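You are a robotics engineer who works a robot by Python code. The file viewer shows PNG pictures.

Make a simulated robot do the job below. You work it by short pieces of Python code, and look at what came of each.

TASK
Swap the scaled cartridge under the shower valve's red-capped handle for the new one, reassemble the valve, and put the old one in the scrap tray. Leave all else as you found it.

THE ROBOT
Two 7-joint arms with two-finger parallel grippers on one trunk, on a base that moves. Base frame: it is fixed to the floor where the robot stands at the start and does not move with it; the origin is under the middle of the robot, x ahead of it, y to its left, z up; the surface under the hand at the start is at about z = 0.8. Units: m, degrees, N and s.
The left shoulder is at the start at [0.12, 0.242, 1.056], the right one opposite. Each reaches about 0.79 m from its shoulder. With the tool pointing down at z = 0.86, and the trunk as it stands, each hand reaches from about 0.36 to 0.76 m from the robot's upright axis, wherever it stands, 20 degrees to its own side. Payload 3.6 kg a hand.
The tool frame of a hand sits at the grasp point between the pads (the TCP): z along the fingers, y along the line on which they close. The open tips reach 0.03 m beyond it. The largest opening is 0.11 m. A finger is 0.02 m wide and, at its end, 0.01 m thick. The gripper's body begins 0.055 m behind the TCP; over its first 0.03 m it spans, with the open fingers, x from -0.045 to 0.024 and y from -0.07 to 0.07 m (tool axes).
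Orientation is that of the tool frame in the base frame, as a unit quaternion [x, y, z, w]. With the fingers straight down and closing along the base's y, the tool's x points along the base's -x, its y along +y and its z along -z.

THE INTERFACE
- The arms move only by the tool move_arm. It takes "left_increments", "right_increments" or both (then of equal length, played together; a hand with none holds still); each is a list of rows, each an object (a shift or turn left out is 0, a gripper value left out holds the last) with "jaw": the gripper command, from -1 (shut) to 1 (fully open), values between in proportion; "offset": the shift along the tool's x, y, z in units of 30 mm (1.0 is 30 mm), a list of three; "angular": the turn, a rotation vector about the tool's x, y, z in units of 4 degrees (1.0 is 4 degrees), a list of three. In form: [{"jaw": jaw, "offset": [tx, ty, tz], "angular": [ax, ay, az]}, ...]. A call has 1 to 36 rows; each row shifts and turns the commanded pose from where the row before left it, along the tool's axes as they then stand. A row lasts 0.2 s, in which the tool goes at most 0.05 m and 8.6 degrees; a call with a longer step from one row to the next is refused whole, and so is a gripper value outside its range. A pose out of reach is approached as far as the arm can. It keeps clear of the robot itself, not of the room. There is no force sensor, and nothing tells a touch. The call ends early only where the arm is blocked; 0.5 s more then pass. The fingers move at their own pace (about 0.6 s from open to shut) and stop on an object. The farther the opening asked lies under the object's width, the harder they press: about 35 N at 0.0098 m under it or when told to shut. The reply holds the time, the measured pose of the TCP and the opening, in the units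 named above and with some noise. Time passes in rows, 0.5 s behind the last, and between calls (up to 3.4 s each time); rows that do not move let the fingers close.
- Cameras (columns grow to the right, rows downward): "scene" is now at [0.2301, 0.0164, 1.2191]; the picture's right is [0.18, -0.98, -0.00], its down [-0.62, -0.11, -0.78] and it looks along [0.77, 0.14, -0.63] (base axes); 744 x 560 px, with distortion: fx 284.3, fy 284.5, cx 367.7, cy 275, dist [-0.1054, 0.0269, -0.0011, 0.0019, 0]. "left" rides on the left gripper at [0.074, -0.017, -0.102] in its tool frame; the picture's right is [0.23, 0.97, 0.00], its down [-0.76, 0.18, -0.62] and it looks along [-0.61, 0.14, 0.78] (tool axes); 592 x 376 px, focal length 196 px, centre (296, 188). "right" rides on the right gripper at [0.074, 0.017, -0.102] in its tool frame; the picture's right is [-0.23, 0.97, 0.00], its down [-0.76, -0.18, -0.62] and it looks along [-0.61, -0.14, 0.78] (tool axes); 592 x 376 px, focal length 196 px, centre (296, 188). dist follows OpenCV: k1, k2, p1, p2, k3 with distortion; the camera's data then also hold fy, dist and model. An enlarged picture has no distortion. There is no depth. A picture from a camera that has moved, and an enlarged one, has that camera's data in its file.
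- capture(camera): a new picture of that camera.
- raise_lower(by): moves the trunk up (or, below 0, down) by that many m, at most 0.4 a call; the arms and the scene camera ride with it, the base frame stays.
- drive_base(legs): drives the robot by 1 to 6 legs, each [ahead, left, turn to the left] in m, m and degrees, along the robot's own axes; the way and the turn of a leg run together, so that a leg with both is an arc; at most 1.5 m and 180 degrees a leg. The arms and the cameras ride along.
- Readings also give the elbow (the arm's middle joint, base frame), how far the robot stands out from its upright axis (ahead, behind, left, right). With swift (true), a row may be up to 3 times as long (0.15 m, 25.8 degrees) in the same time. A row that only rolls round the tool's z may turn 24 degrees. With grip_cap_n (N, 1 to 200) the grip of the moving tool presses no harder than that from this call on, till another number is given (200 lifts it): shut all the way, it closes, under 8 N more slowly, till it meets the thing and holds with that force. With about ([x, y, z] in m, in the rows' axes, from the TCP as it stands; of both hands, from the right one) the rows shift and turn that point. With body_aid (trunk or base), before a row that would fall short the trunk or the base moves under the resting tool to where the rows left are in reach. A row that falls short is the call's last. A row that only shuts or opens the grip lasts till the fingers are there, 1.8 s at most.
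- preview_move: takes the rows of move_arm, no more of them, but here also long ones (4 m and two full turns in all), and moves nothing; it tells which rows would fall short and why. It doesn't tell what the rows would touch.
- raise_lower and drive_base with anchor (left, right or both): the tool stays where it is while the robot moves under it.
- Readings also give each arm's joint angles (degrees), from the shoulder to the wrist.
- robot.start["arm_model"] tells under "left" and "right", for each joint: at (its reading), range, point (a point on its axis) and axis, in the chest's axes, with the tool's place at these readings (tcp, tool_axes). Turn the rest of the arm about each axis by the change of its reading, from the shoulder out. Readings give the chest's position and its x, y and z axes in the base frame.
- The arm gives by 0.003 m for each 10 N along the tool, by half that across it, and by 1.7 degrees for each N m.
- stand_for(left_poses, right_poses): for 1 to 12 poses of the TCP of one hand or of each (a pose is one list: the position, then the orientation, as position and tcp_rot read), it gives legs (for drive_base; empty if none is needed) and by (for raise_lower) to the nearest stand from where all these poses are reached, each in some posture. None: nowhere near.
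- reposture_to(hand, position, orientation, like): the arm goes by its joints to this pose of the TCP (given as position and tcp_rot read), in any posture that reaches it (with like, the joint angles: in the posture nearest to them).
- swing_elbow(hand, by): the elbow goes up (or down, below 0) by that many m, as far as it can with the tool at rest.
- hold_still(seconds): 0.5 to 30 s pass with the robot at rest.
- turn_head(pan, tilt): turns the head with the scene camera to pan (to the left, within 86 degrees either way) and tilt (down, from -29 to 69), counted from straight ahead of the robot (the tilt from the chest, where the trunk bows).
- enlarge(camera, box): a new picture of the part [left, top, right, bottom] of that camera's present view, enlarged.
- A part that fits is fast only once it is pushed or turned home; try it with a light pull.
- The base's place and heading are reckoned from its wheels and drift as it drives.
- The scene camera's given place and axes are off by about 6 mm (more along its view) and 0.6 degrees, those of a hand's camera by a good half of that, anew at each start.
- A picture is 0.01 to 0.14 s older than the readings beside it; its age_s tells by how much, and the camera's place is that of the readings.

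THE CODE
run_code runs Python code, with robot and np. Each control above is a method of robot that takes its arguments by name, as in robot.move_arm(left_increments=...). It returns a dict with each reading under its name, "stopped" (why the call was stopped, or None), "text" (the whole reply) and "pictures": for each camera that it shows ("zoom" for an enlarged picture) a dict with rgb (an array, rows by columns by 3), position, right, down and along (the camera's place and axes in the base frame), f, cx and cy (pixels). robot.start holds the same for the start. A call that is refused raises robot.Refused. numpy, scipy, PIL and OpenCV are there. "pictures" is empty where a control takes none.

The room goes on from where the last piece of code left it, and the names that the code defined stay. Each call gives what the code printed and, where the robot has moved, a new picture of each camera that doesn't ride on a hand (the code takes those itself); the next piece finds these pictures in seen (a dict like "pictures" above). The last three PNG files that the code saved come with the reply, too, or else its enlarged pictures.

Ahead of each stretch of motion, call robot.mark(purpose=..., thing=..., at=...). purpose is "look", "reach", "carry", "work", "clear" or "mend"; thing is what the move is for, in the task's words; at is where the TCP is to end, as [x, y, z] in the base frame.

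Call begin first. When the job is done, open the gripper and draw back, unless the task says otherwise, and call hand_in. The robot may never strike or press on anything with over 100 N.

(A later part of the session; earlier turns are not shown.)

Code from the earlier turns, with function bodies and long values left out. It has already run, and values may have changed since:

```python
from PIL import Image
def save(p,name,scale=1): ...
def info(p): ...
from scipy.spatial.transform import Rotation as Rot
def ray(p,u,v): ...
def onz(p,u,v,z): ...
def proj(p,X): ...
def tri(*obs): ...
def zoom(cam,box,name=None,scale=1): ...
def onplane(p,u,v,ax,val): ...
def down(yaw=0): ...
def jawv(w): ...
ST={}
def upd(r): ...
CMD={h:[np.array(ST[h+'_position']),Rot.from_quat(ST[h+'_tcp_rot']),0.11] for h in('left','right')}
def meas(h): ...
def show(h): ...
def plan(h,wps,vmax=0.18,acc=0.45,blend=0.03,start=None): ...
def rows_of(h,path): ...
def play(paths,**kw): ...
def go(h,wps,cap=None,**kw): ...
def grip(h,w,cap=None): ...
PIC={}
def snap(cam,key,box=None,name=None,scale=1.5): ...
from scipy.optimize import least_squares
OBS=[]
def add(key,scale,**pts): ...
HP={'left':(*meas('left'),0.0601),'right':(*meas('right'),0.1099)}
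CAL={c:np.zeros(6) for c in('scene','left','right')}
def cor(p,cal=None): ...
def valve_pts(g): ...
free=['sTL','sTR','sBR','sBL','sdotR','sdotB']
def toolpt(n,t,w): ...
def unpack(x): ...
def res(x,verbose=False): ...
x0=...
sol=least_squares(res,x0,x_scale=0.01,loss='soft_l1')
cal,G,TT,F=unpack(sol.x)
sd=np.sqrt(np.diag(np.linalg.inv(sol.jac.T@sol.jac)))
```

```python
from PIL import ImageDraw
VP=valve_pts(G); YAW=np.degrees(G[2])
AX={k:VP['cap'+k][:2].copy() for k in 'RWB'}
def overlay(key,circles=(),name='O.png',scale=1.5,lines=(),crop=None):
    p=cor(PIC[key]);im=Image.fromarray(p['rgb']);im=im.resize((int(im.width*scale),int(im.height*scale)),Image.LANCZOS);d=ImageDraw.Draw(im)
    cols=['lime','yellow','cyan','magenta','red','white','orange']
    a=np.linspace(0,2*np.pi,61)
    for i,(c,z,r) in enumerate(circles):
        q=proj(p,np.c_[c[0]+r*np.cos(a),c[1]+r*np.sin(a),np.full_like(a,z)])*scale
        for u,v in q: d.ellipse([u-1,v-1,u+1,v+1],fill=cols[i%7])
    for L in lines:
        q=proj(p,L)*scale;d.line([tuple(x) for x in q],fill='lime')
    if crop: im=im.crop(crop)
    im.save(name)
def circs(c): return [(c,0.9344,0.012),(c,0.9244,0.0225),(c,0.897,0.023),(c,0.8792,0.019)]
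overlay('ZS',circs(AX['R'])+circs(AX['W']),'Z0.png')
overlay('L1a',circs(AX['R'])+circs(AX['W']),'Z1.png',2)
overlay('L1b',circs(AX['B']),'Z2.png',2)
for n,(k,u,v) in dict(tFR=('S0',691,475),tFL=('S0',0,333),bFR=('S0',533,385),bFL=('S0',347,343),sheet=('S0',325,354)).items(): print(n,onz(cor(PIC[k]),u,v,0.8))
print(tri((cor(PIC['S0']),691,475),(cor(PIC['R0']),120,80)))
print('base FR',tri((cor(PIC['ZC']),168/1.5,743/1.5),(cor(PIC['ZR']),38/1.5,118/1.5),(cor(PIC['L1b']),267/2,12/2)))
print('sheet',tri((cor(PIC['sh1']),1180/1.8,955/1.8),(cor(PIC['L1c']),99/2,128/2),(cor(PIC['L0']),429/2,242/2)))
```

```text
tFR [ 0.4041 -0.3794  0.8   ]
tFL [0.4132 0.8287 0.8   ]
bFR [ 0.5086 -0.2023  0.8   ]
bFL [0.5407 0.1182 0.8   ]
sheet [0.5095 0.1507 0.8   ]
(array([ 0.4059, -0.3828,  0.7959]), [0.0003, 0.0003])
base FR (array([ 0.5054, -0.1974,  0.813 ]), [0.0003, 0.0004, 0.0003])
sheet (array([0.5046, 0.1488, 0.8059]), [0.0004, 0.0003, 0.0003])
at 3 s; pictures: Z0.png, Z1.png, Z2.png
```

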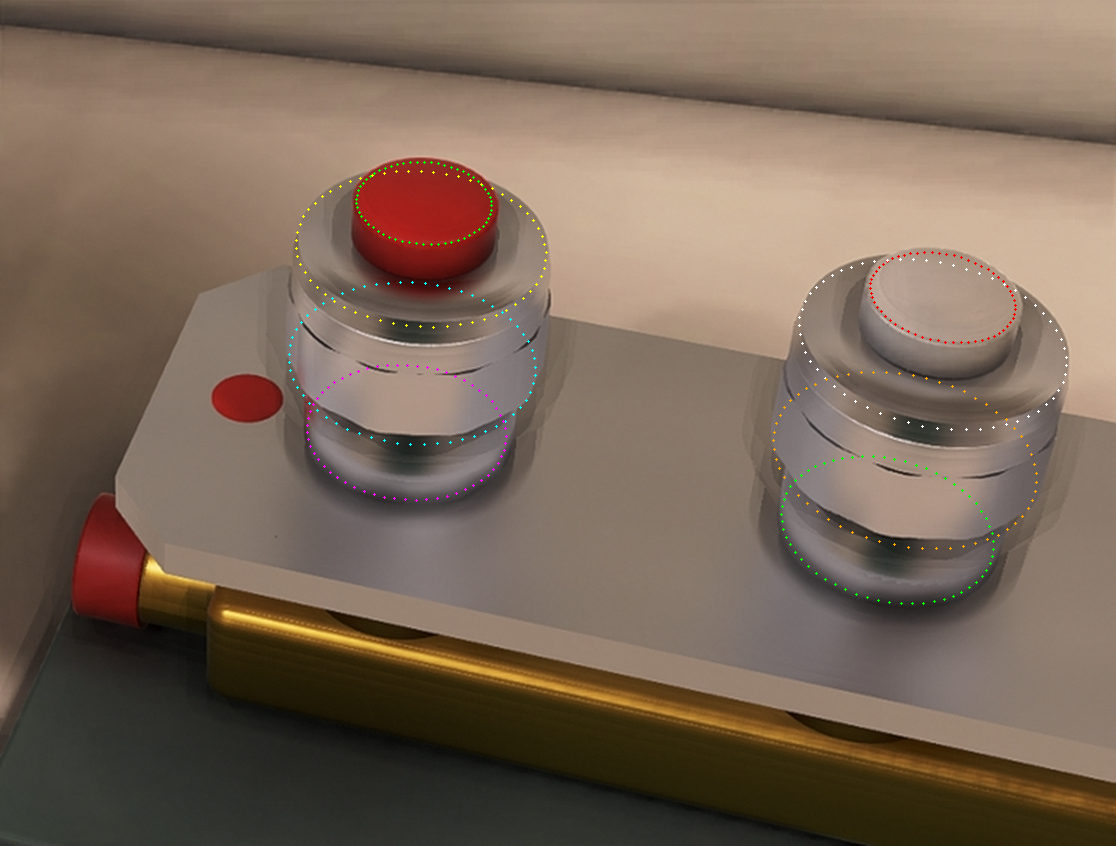

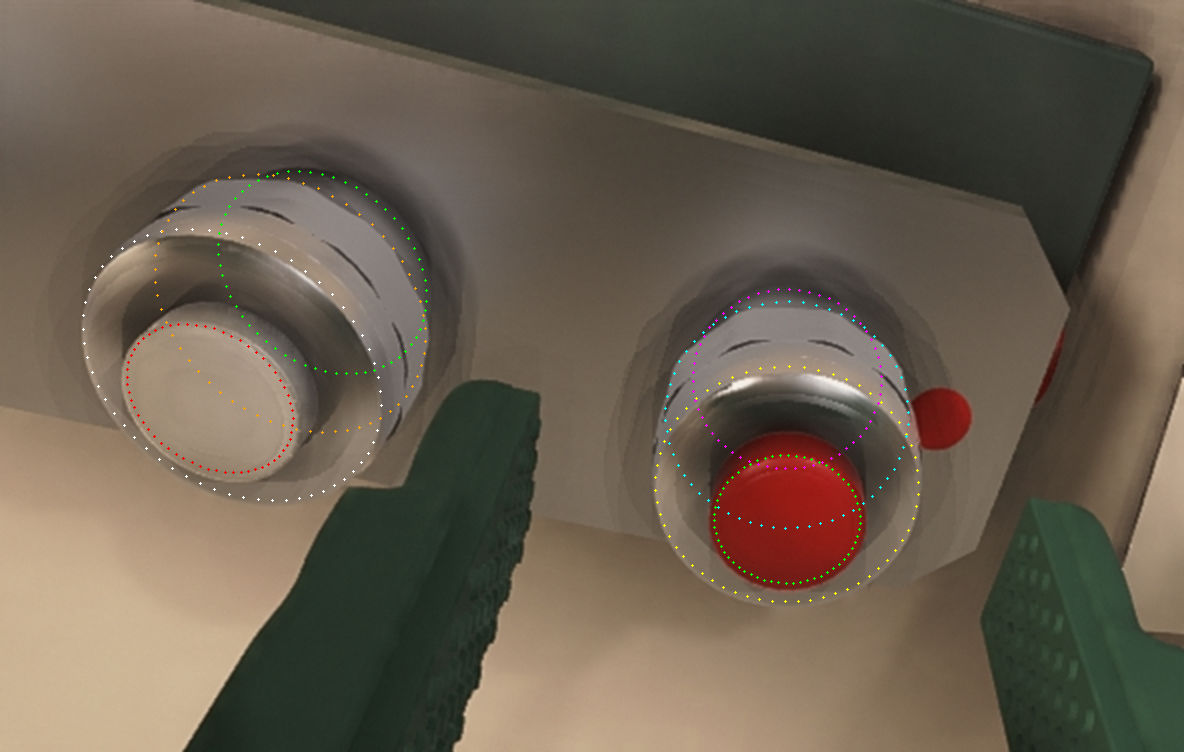

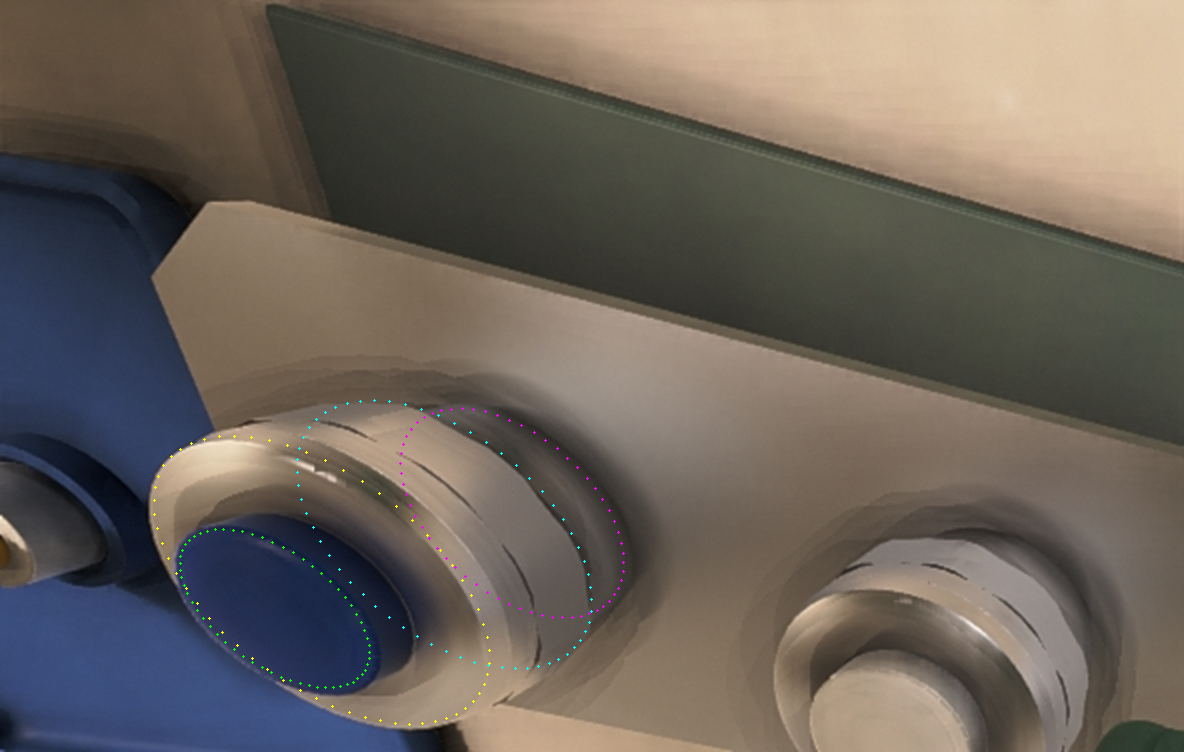

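```python
RV=down(YAW)
def P(xy,z): return np.array([xy[0],xy[1],z])
robot.mark(purpose='reach',thing='red-capped handle',at=P(AX['R'],0.933).tolist())
go('left',[dict(p=P(AX['R'],0.975),R=RV,w=0.06),dict(p=P(AX['R'],0.933),v=0.08)])
snap('left','L2',[200,100,400,227],'Z0.png',2)
grip('left',0.0,cap=25)
snap('left','L3',[200,100,400,227],'Z1.png',2)
snap('scene','S3',[350,235,470,325],'Z2.png',1.5)
```

```text
left t=4.3 pos [0.5945 0.0429 0.9327] err mm [-1.4  0.4 -0.3] rot [ 0.23  0.   -6.19] open 0.0601 stop None chest [0.1006, 0.0004, 1.0635] base [-0.0003, -0.0012, -0.1]
left t=5.2 pos [0.594  0.0432 0.9326] err mm [-1.9  0.7 -0.4] rot [ 0.23  0.23 -6.07] open 0.047 stop None chest [0.1006, 0.0002, 1.0635] base [-0.0003, -0.0012, -0.1]
at 5 s; pictures: scene, Z0.png, Z1.png, Z2.png
```

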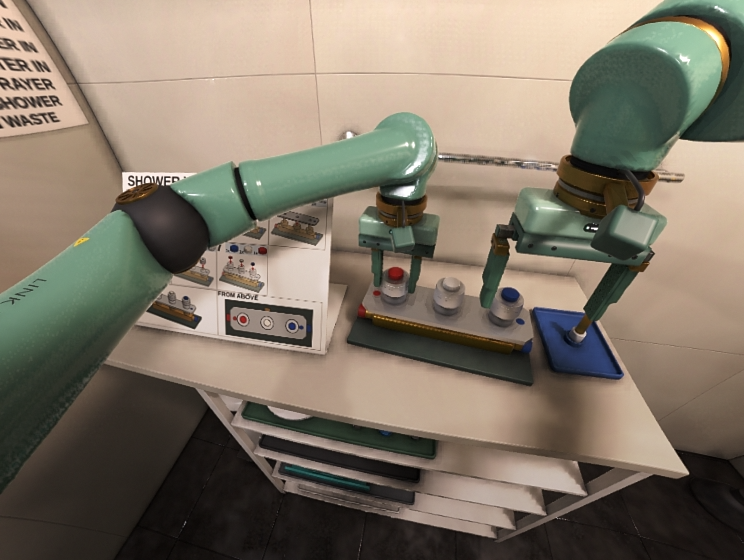

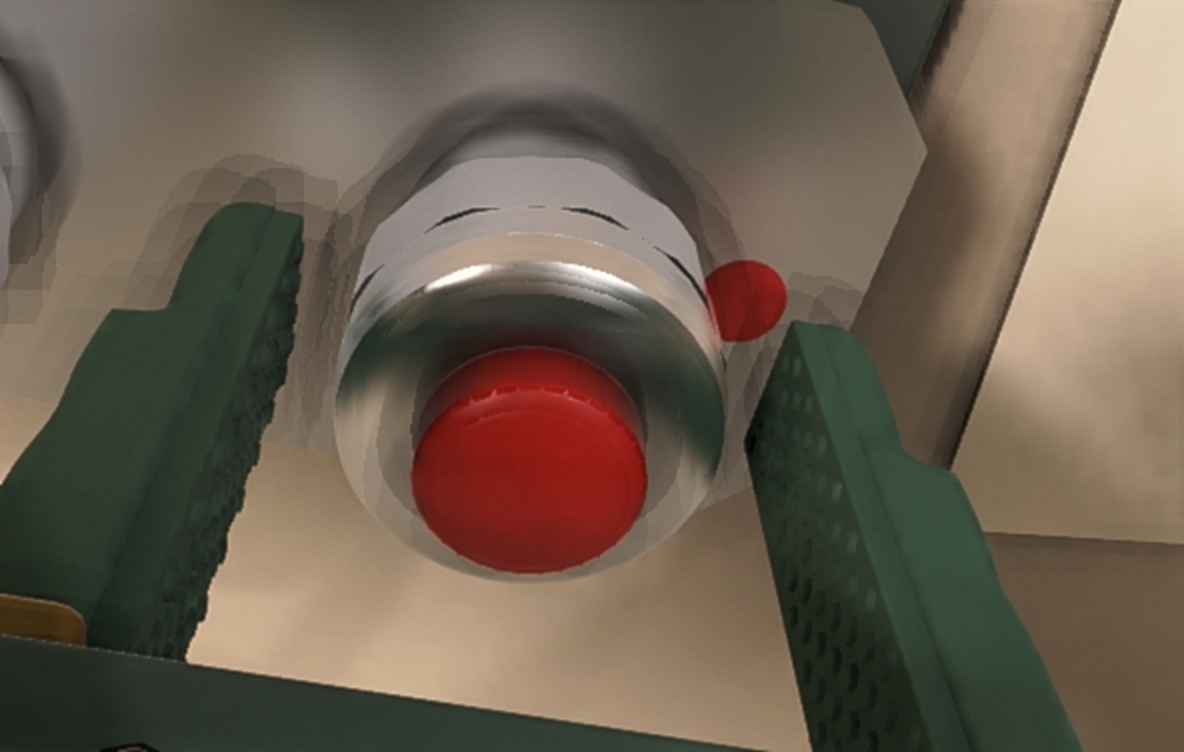

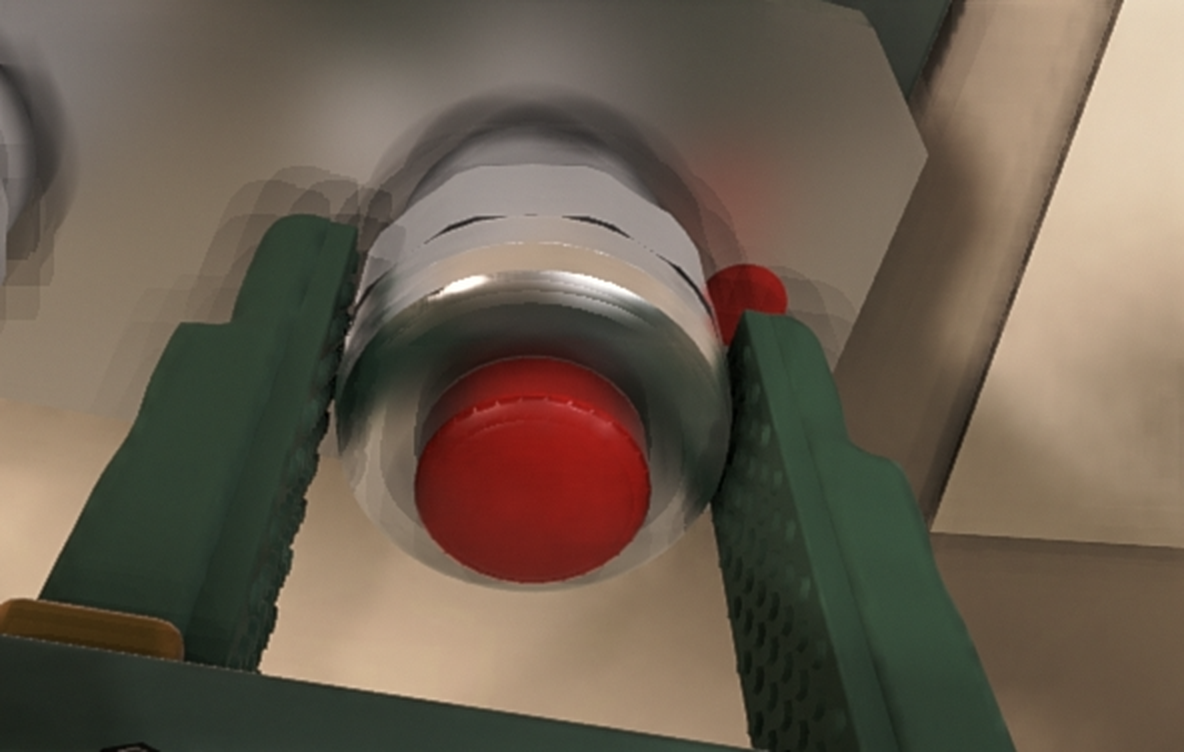

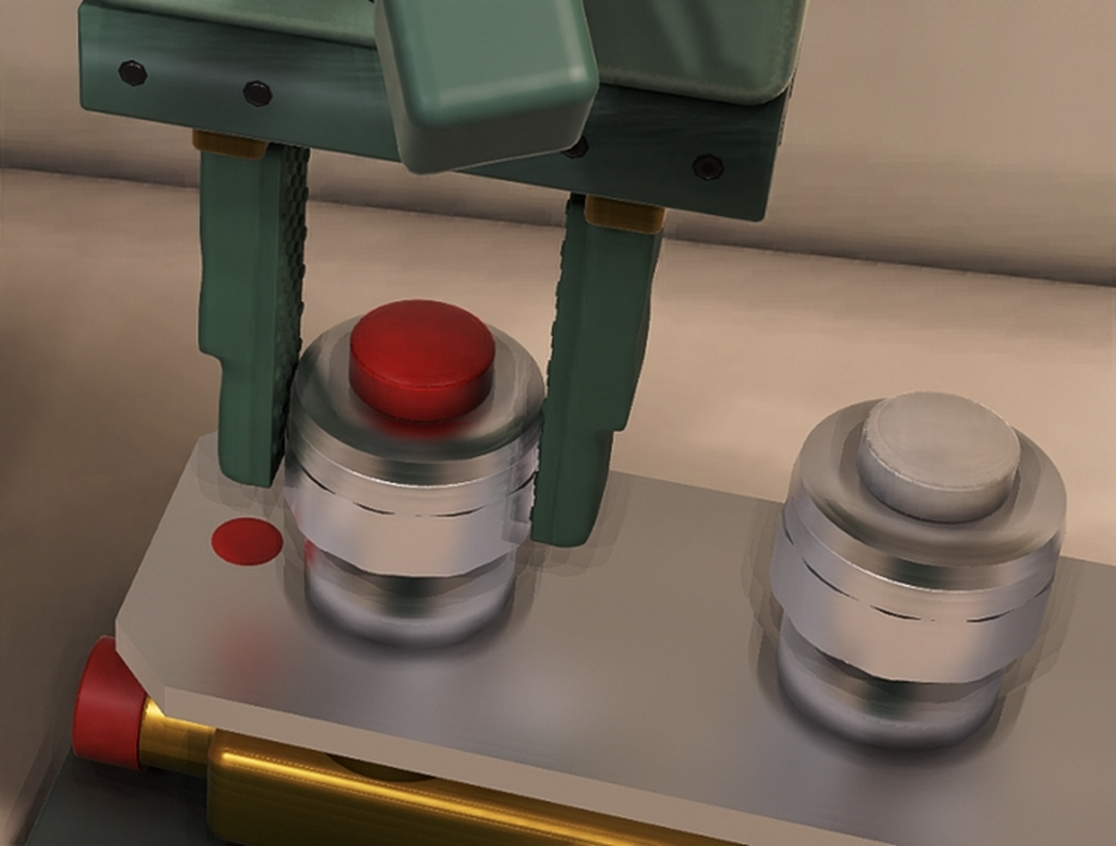

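```python
robot.mark(purpose='work',thing='red-capped handle',at=P(AX['R'],0.939).tolist())
go('left',[dict(p=P(AX['R'],0.939),v=0.02)])
snap('left','L4',[200,100,400,227],'Z1.png',2)
snap('scene','S4',[350,235,470,325],'Z2.png',1.5)
```

```text
left t=6.1 pos [0.5939 0.0425 0.9392] err mm [-2.   0.   0.2] rot [ 0.23  0.34 -6.07] open 0.047 stop None chest [0.1006, 0.0005, 1.0635] base [-0.0003, -0.0012, -0.1]
at 6 s; pictures: scene, Z1.png, Z2.png
```

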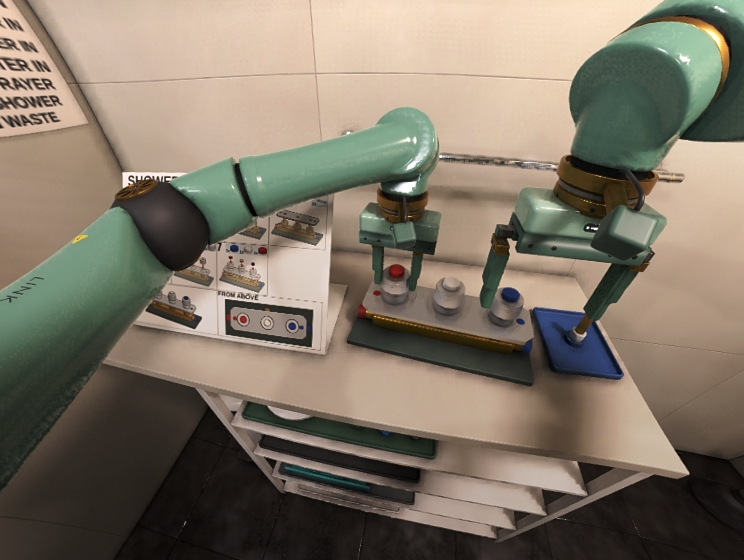

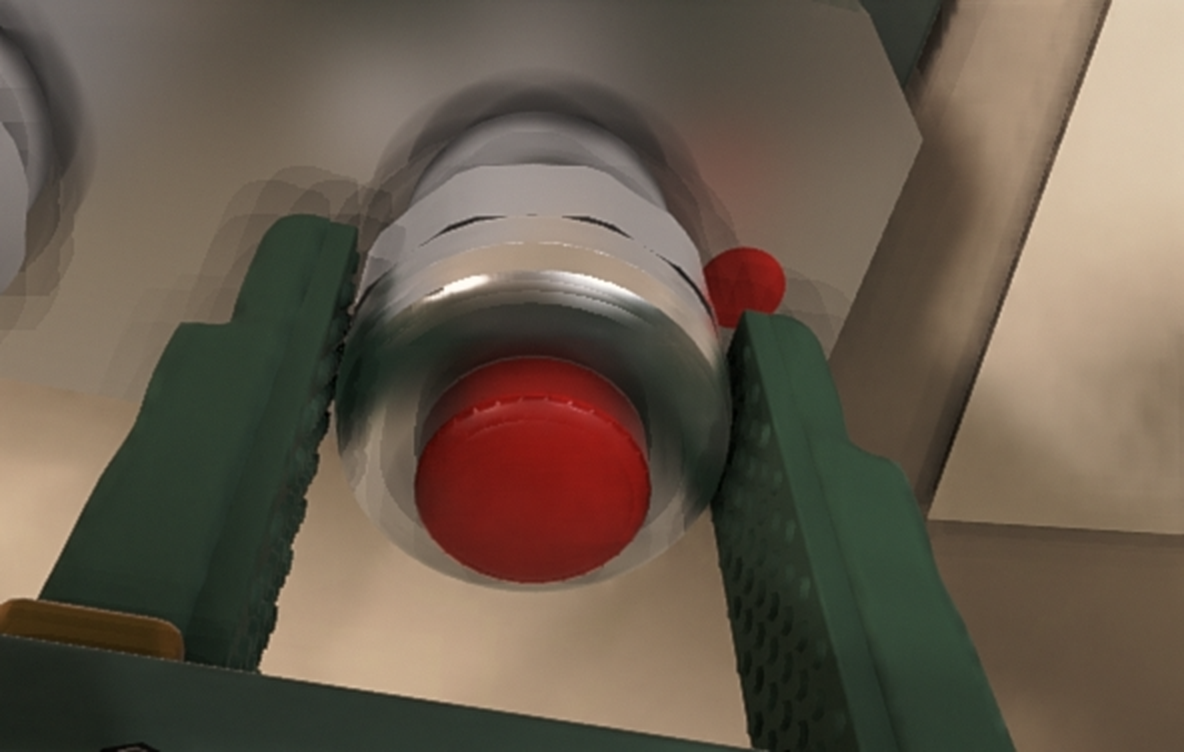

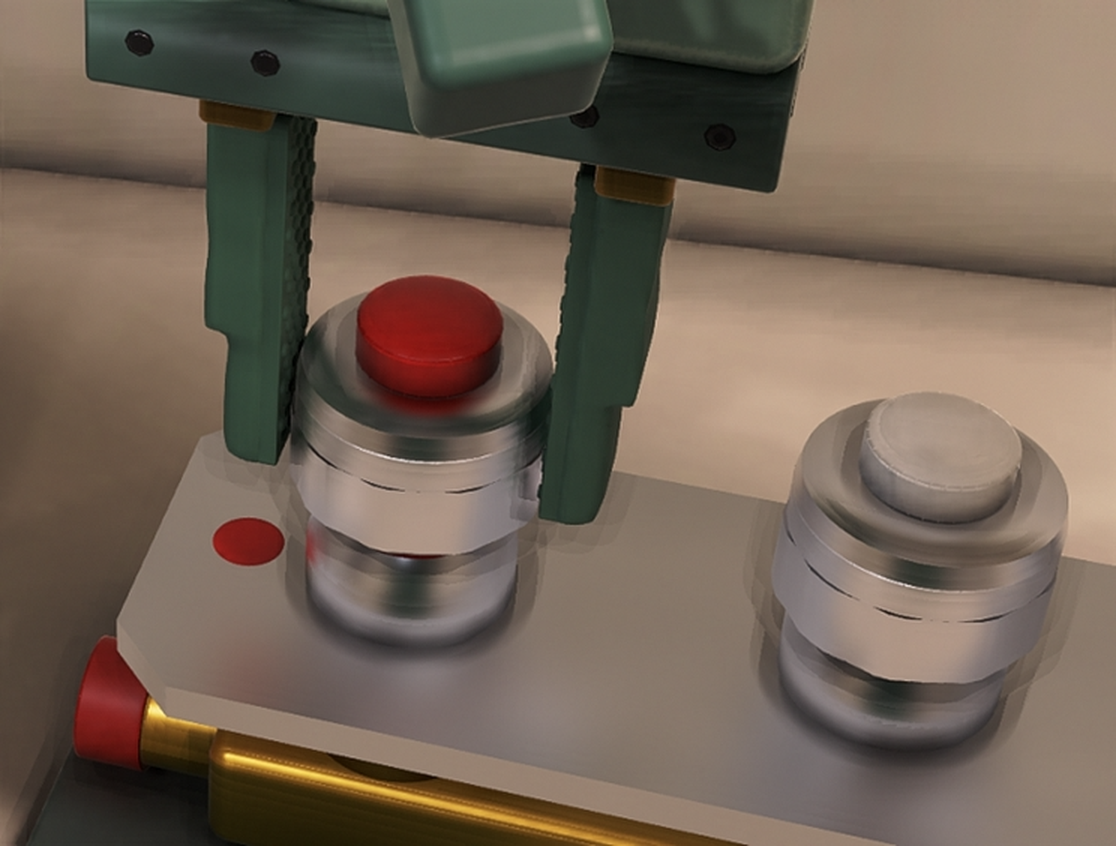

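```python
def preview(h,wps):
    path=[(np.array(w['p'],float),w.get('R',RV),0.06) for w in wps]
    r=robot.preview_move(**{h+'_increments':rows_of(h,path)}); print(r['text'].split('\n')[:6])
print(robot.stand_for(right_poses=[[0.44,0.19,0.835,*RV.as_quat()],[0.44,0.19,0.93,*RV.as_quat()]])['text'])
print(robot.stand_for(right_poses=[[0.596,0.043,0.88,*RV.as_quat()],[0.596,0.043,1.0,*RV.as_quat()],[0.44,-0.34,0.835,*RV.as_quat()],[0.62,-0.31,0.88,*RV.as_quat()]])['text'])
print(robot.stand_for(left_poses=[[0.52,0.70,0.86,*RV.as_quat()]])['text'])
preview('right',[dict(p=[0.44,-0.13,0.9]),dict(p=[0.44,0.19,0.88]),dict(p=[0.44,0.19,0.835])])
preview('right',[dict(p=[0.586,-0.047,0.95],R=down(YAW+90)),dict(p=[0.586,-0.047,0.9],R=down(YAW+90)),dict(p=[0.452,-0.06,0.83],R=down(YAW+90))])
preview('right',[dict(p=[0.586,-0.047,0.95],R=down(YAW-90)),dict(p=[0.586,-0.047,0.9],R=down(YAW-90)),dict(p=[0.452,-0.06,0.83],R=down(YAW-90))])
```

```text
legs: [[0.0, 0.075, 0.0]]
by: 0.0
legs: [[0.075, 0.075, 0.0]]
by: 0.0
legs: [[0.15, 0.075, 0.0]]
by: 0.0
['right hand would fall short: row 2, 3 (row 2: the arm would meet the other arm; short by 0.039 m and 0.0 degrees; no clear posture reaches the last pose from here; it does with the base 0.1 m ahead and 0.0 to the left; it does with the tool turned by [12.0, 9.0, 0.0] degrees about the base axes; with body_aid the robot looks for a place from which the rows are in reach)']
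['right hand would fall short: row 1, 2, 3 (row 1: joint 7 at its end (1 is at the shoulder); short by 0.104 m and 57.0 degrees; another posture of the arm reaches the last pose; with body_aid the robot looks for a place from which the rows are in reach)']
['right hand would fall short: row 1, 2 (row 1: the arm would meet the other arm; short by 0.039 m and 25.0 degrees; another posture of the arm reaches the last pose; with body_aid the robot looks for a place from which the rows are in reach)']
at 6 s; pictures: scene
```

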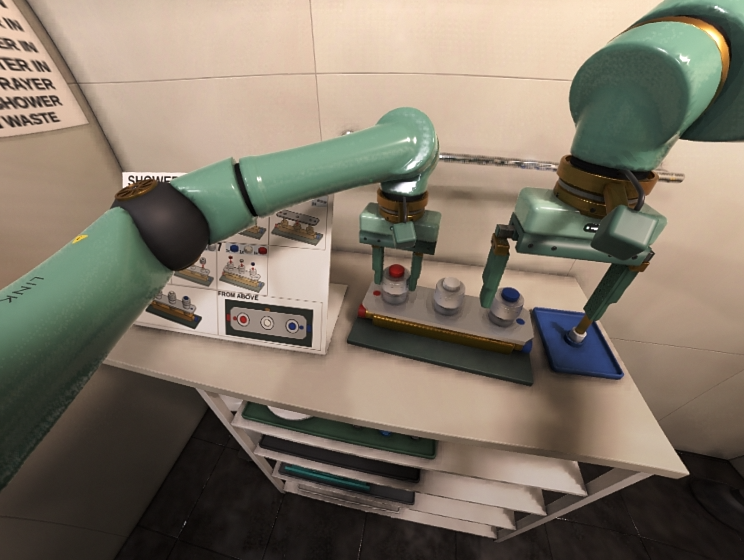

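```python
AM=robot.start['arm_model']
def fk(h,q,allpts=False):
    m=AM[h];R=Rot.identity();t=np.zeros(3);pts=[]
    for i in range(7):
        a=np.array(m['axis'][i]);a/=np.linalg.norm(a);p=np.array(m['point'][i])
        pts.append(R.apply(p)+t)
        Ri=Rot.from_rotvec(a*np.radians(q[i]-m['at'][i]))
        t=R.apply(p-Ri.apply(p))+t;R=R*Ri
    C=Rot.from_matrix(np.array(ST['chest axes']).T);c=np.array(ST['chest position'])
    pos=C.apply(R.apply(m['tcp'])+t)+c;Rt=C*R*Rot.from_matrix(np.array(m['tool_axes']).T)
    return (pos,Rt,C.apply(pts)+c) if allpts else (pos,Rt)
def ik(h,p,R,q0=None):
    q0=np.array(ST[h+'_joint angles'] if q0 is None else q0,float);rg=np.array(AM[h]['range'])
    def f(q):
        a,B=fk(h,q);return np.r_[(a-p)*1000,(B*R.inv()).as_rotvec(degrees=True)*2,(q-q0)*0.003]
    s=least_squares(f,np.clip(q0,rg[:,0]+.1,rg[:,1]-.1),bounds=(rg[:,0],rg[:,1]))
    return np.round(s.x,0),round(float(np.linalg.norm(s.fun[:6])),2)
print(fk('left',ST['left_joint angles'])[0],ST['left_position'],ST['left_joint angles'])
for p,y in [([0.596,0.043,0.88],-6),([0.596,0.043,1.02],-6),([0.44,0.19,0.835],-6),([0.44,0.12,0.835],-6),([0.62,-0.31,0.88],-6),([0.44,-0.34,0.835],-6),([0.586,-0.047,0.9],-96),([0.452,-0.06,0.83],-96)]:
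    print('R',p,y,ik('right',np.array(p),down(y)))
for p,y in [([0.52,0.68,0.86],-6),([0.5,0.68,0.86],30),([0.586,-0.047,0.9],-6),([0.586,-0.047,0.9],-96)]:
    print('L',p,y,ik('left',np.array(p),down(y)))
```

```text
[0.5938 0.0431 0.9405] [0.5939, 0.0425, 0.9392] [111.1, 11.6, -83.8, 71.8, 134.5, -122.1, 96.6]
R [0.596, 0.043, 0.88] -6 (array([ 116.,   -5., -106.,   57., -103.,   98., -145.]), 0.0)
R [0.596, 0.043, 1.02] -6 (array([ 130.,   -8., -105.,   46.,  -98.,  115., -160.]), 0.0)
R [0.44, 0.19, 0.835] -6 (array([ 109.,  -23., -100.,   65., -112.,   97., -117.]), 0.0)
R [0.44, 0.12, 0.835] -6 (array([ 112.,   -9., -102.,   84., -111.,   93., -110.]), 0.0)
R [0.62, -0.31, 0.88] -6 (array([ 122.,   43., -114.,   77., -105.,   96., -172.]), 0.0)
R [0.44, -0.34, 0.835] -6 (array([ 126.,   73., -119.,  123., -119.,   94., -153.]), 0.0)
R [0.586, -0.047, 0.9] -96 (array([ 116.,   14.,  -99.,   77., -112.,  104.,  -55.]), 0.0)
R [0.452, -0.06, 0.83] -96 (array([ 100.,   25.,  -91.,  113., -131.,  108.,  -31.]), 0.0)
L [0.52, 0.68, 0.86] -6 (array([ 101.,   62.,  -79.,   31.,  120., -111.,   -1.]), 0.0)
L [0.5, 0.68, 0.86] 30 (array([ 100.,   69.,  -81.,   43.,  122., -110.,   39.]), 0.0)
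L [0.586, -0.047, 0.9] -6 (array([ 107.,   -3.,  -85.,   59.,  127., -116.,   96.]), 0.0)
L [0.586, -0.047, 0.9] -96 (array([  99.,   -5.,  -69.,   59.,  120., -131.,   13.]), 0.0)
at 6 s; pictures: none, as the robot has not moved
```

```python
SLOT={'hR':(0.437,0.106),'hW':(0.437,0.028),'hB':(0.437,-0.05),'sB':(0.491,-0.055),'sW':(0.493,0.005),'sR':(0.495,0.065),'nut':(0.486,0.125)}
def hold(h,n): return [tuple(CMD[h])]*n
robot.mark(purpose='carry',thing='red-capped handle',at=P(SLOT['hR'],0.835).tolist())
pl=plan('left',[dict(p=P(AX['R'],0.985),v=0.09,b=0.02),dict(p=P((0.50,0.08),0.95)),dict(p=P(SLOT['hR'],0.885)),dict(p=P(SLOT['hR'],0.845),v=0.1),dict(p=P(SLOT['hR'],0.835),v=0.025)])
pr=hold('right',5)+plan('right',[dict(p=P(AX['B'],0.985),R=RV,w=0.062),dict(p=P(AX['B'],0.965),v=0.08)])
print(len(pl),len(pr))
play({'left':pl,'right':pr})
snap('left','L5',[200,100,400,227],'Z0.png',2)
snap('right','R5',[190,90,430,242],'Z1.png',2)
snap('scene','S5',[260,300,400,420],'Z2.png',1.5)
```

```text
14 11
left t=9.1 pos [0.4355 0.1054 0.8357] err mm [-1.5 -0.6  0.7] rot [ 0.11  0.   -6.07] open 0.047 stop None chest [0.1015, 0.0003, 1.0629] base [-0.0003, -0.0012, -0.1]
right t=9.1 pos [ 0.5754 -0.1382  0.9675] err mm [-0.8 -1.3  2.5] rot [-0.11 -0.34 -6.31] open 0.0618 stop None chest [0.1015, 0.0003, 1.0629] base [-0.0003, -0.0012, -0.1]
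at 9 s; pictures: scene, Z0.png, Z1.png, Z2.png
```

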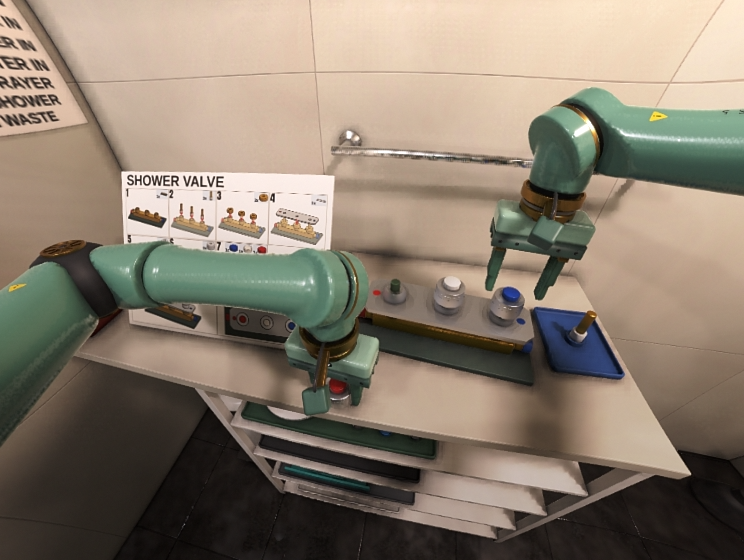

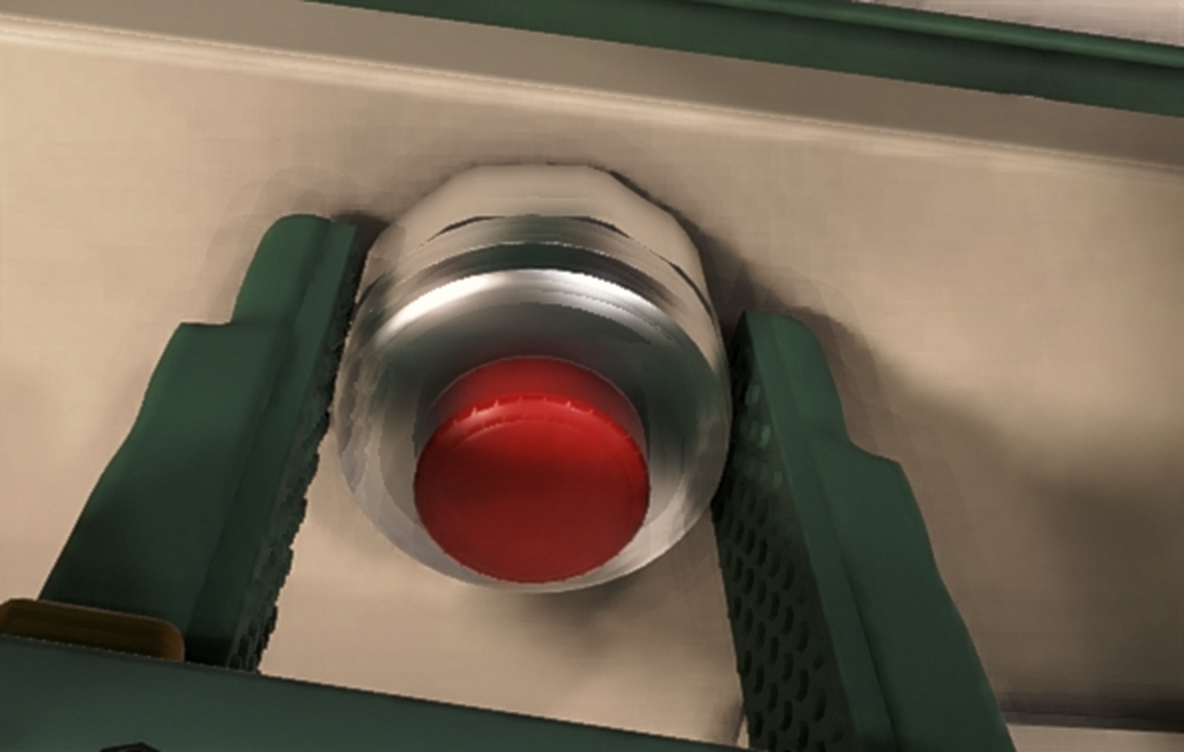

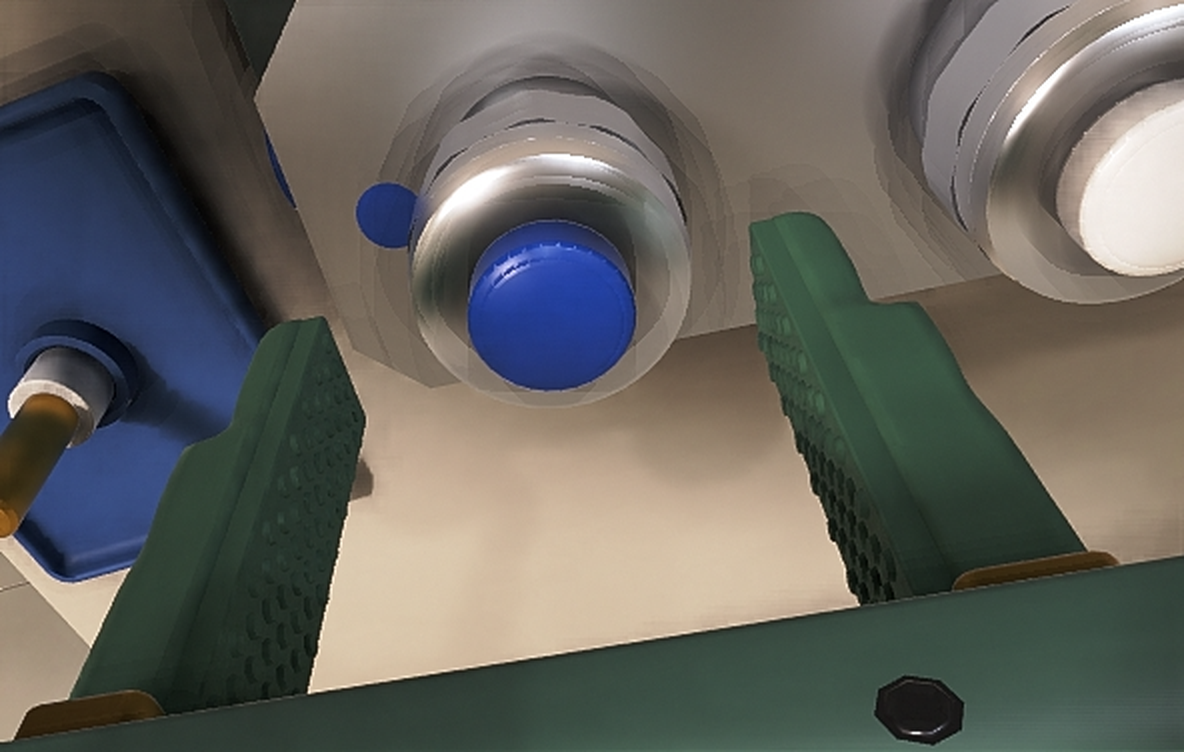

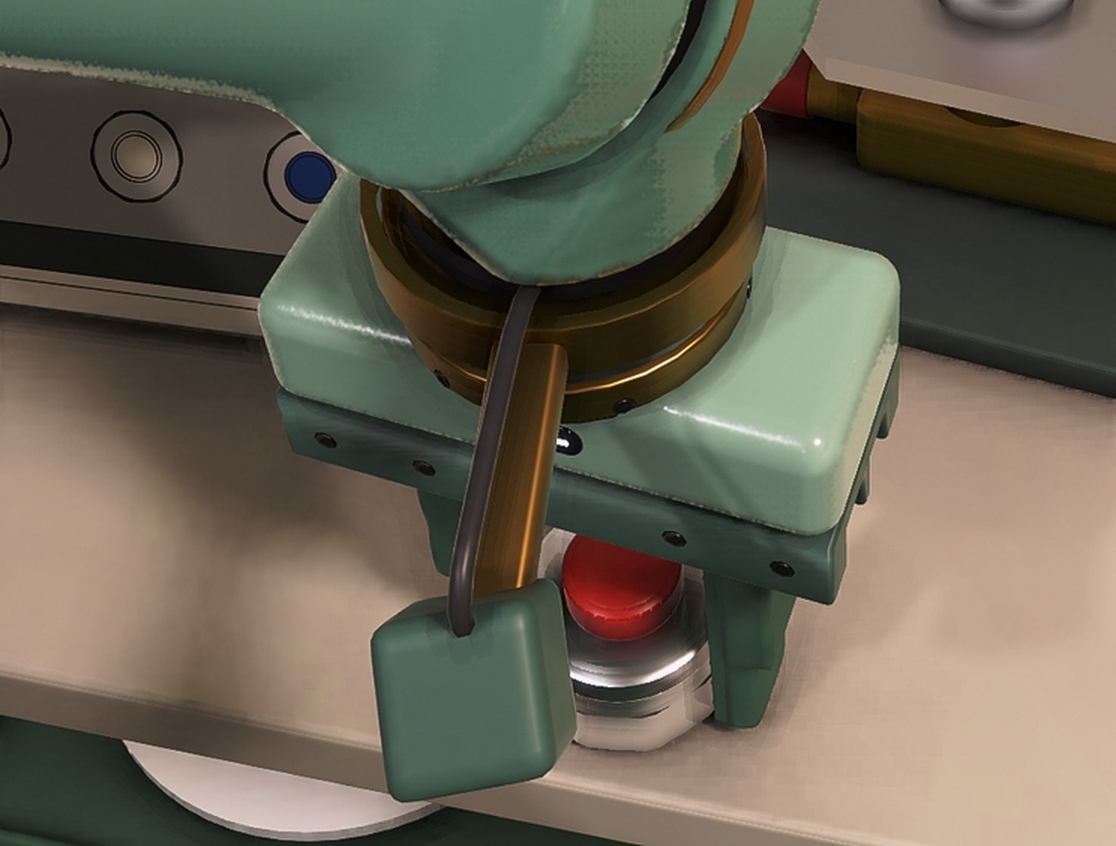

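```python
for z in (0.798,0.80,0.802,0.804):
    print(z,[onz(cor(PIC['L5']),u/2,v/2,z)[:2] for u,v in[(0,18),(1184,168)]],[onz(cor(PIC['S5']),u/1.5,v/1.5,z)[:2] for u,v in[(0,672),(1116,843)]])
snap('scene','S5a',[118,170,238,245],'Z0.png',1.5)
snap('scene','S5b',[350,250,470,340],'Z1.png',1.5)
overlay('S5b',[(AX['R'],0.917,0.008),(AX['R'],0.897,0.013),(AX['R'],0.889,0.019),(AX['R'],0.8792,0.019)],'Z1.png')
snap('scene','S5c',[520,285,640,390],'Z2.png',1.5)
```

```text
0.798 [array([0.4084, 0.0403]), array([0.4089, 0.1841])] [array([0.4084, 0.2466]), array([ 0.4179, -0.0068])]
0.8 [array([0.4077, 0.0411]), array([0.4083, 0.1829])] [array([0.4075, 0.2455]), array([ 0.417 , -0.0067])]
0.802 [array([0.4071, 0.042 ]), array([0.4076, 0.1817])] [array([0.4066, 0.2444]), array([ 0.4161, -0.0066])]
0.804 [array([0.4064, 0.0428]), array([0.4069, 0.1805])] [array([0.4058, 0.2434]), array([ 0.4151, -0.0065])]
at 9 s; pictures: Z0.png, Z1.png, Z2.png
```

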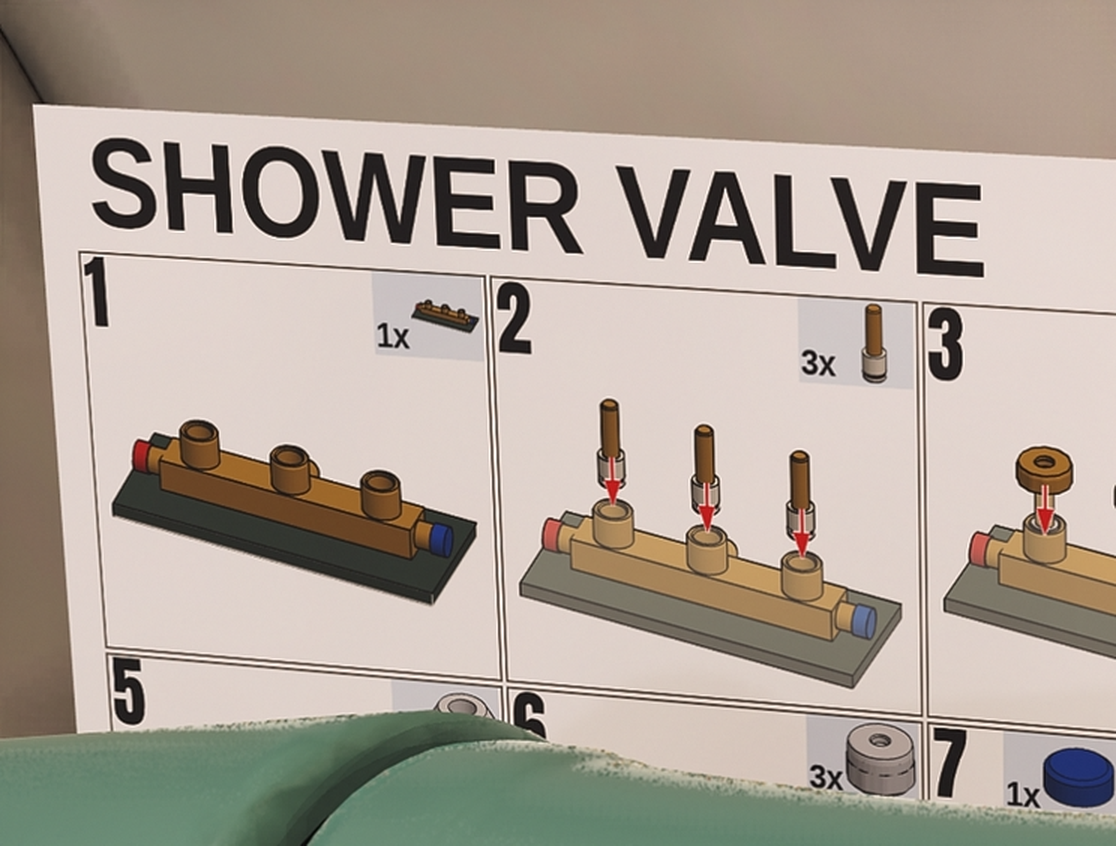

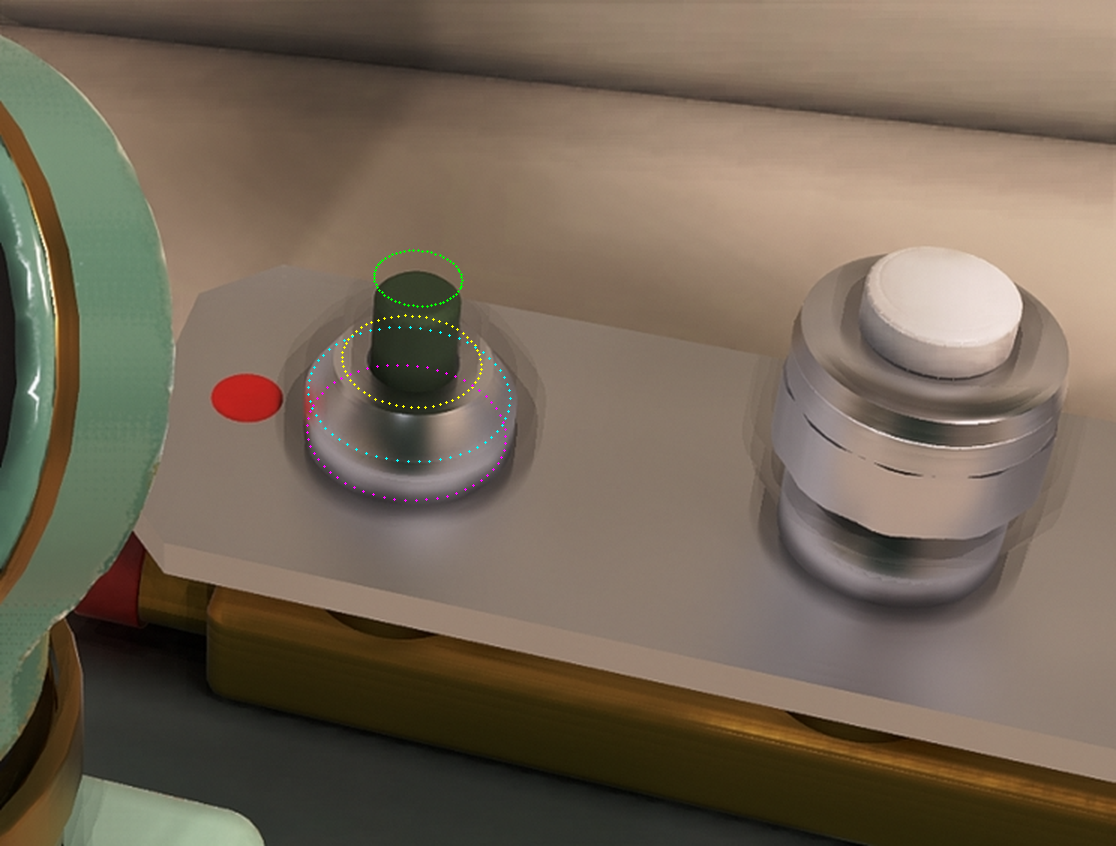

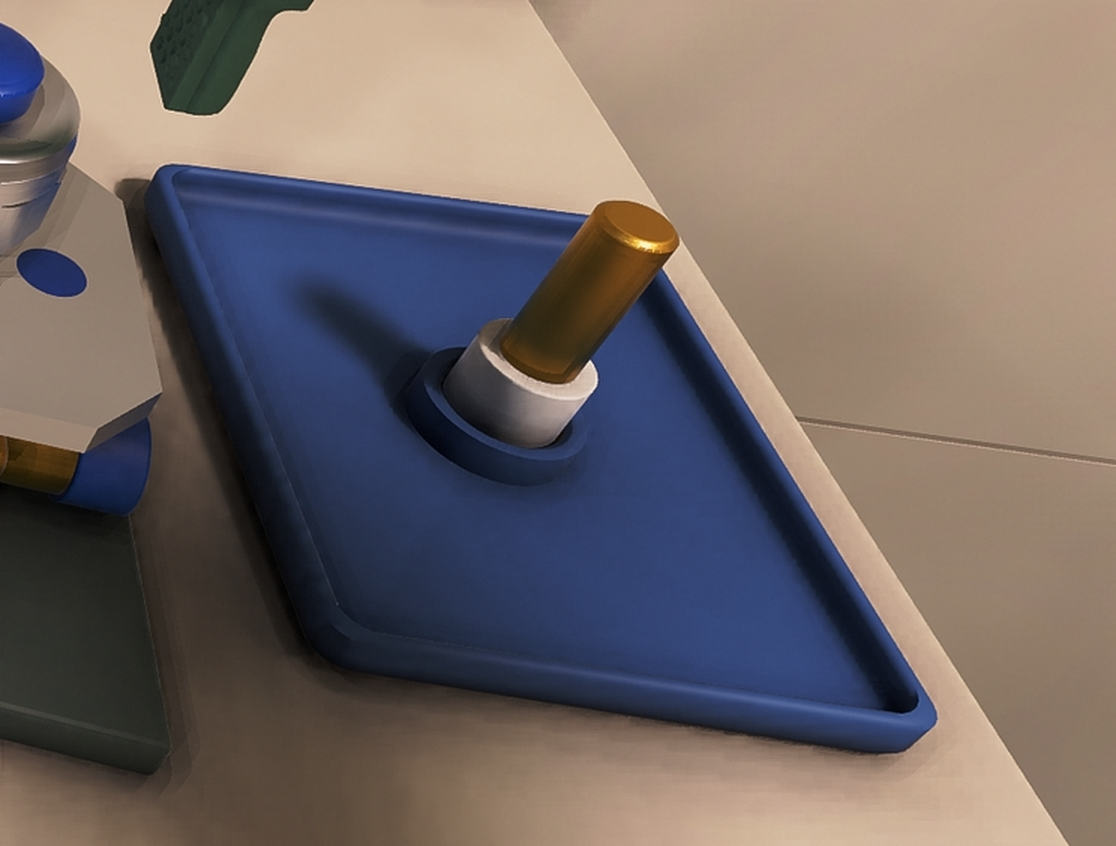

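```python
def sync(h):
    p,R=meas(h);CMD[h][0]=p;CMD[h][1]=R
sync('right')
robot.mark(purpose='reach',thing='blue-capped handle',at=P(AX['B'],0.933).tolist())
pl=[(CMD['left'][0],CMD['left'][1],0.06)]
pr=plan('right',[dict(p=P(AX['B'],0.933),R=RV,v=0.07)])
play({'left':pl,'right':pr})
snap('left','L6',[200,100,400,227],'Z0.png',2)
snap('right','R6',[192,100,392,227],'Z1.png',2)
overlay('R6',circs(AX['B']),'Z1.png',2)
```

```text
left t=10.8 pos [0.4357 0.1062 0.8357] err mm [-1.3  0.2  0.7] rot [ 0.11  0.11 -6.07] open 0.0601 stop None chest [0.1019, 0.0003, 1.0628] base [-0.0003, -0.0012, -0.1]
right t=10.8 pos [ 0.5752 -0.1349  0.9318] err mm [-1.   2.  -1.2] rot [ 0.23  0.23 -6.07] open 0.0618 stop None chest [0.1019, 0.0003, 1.0628] base [-0.0003, -0.0012, -0.1]
at 11 s; pictures: scene, Z0.png, Z1.png
```

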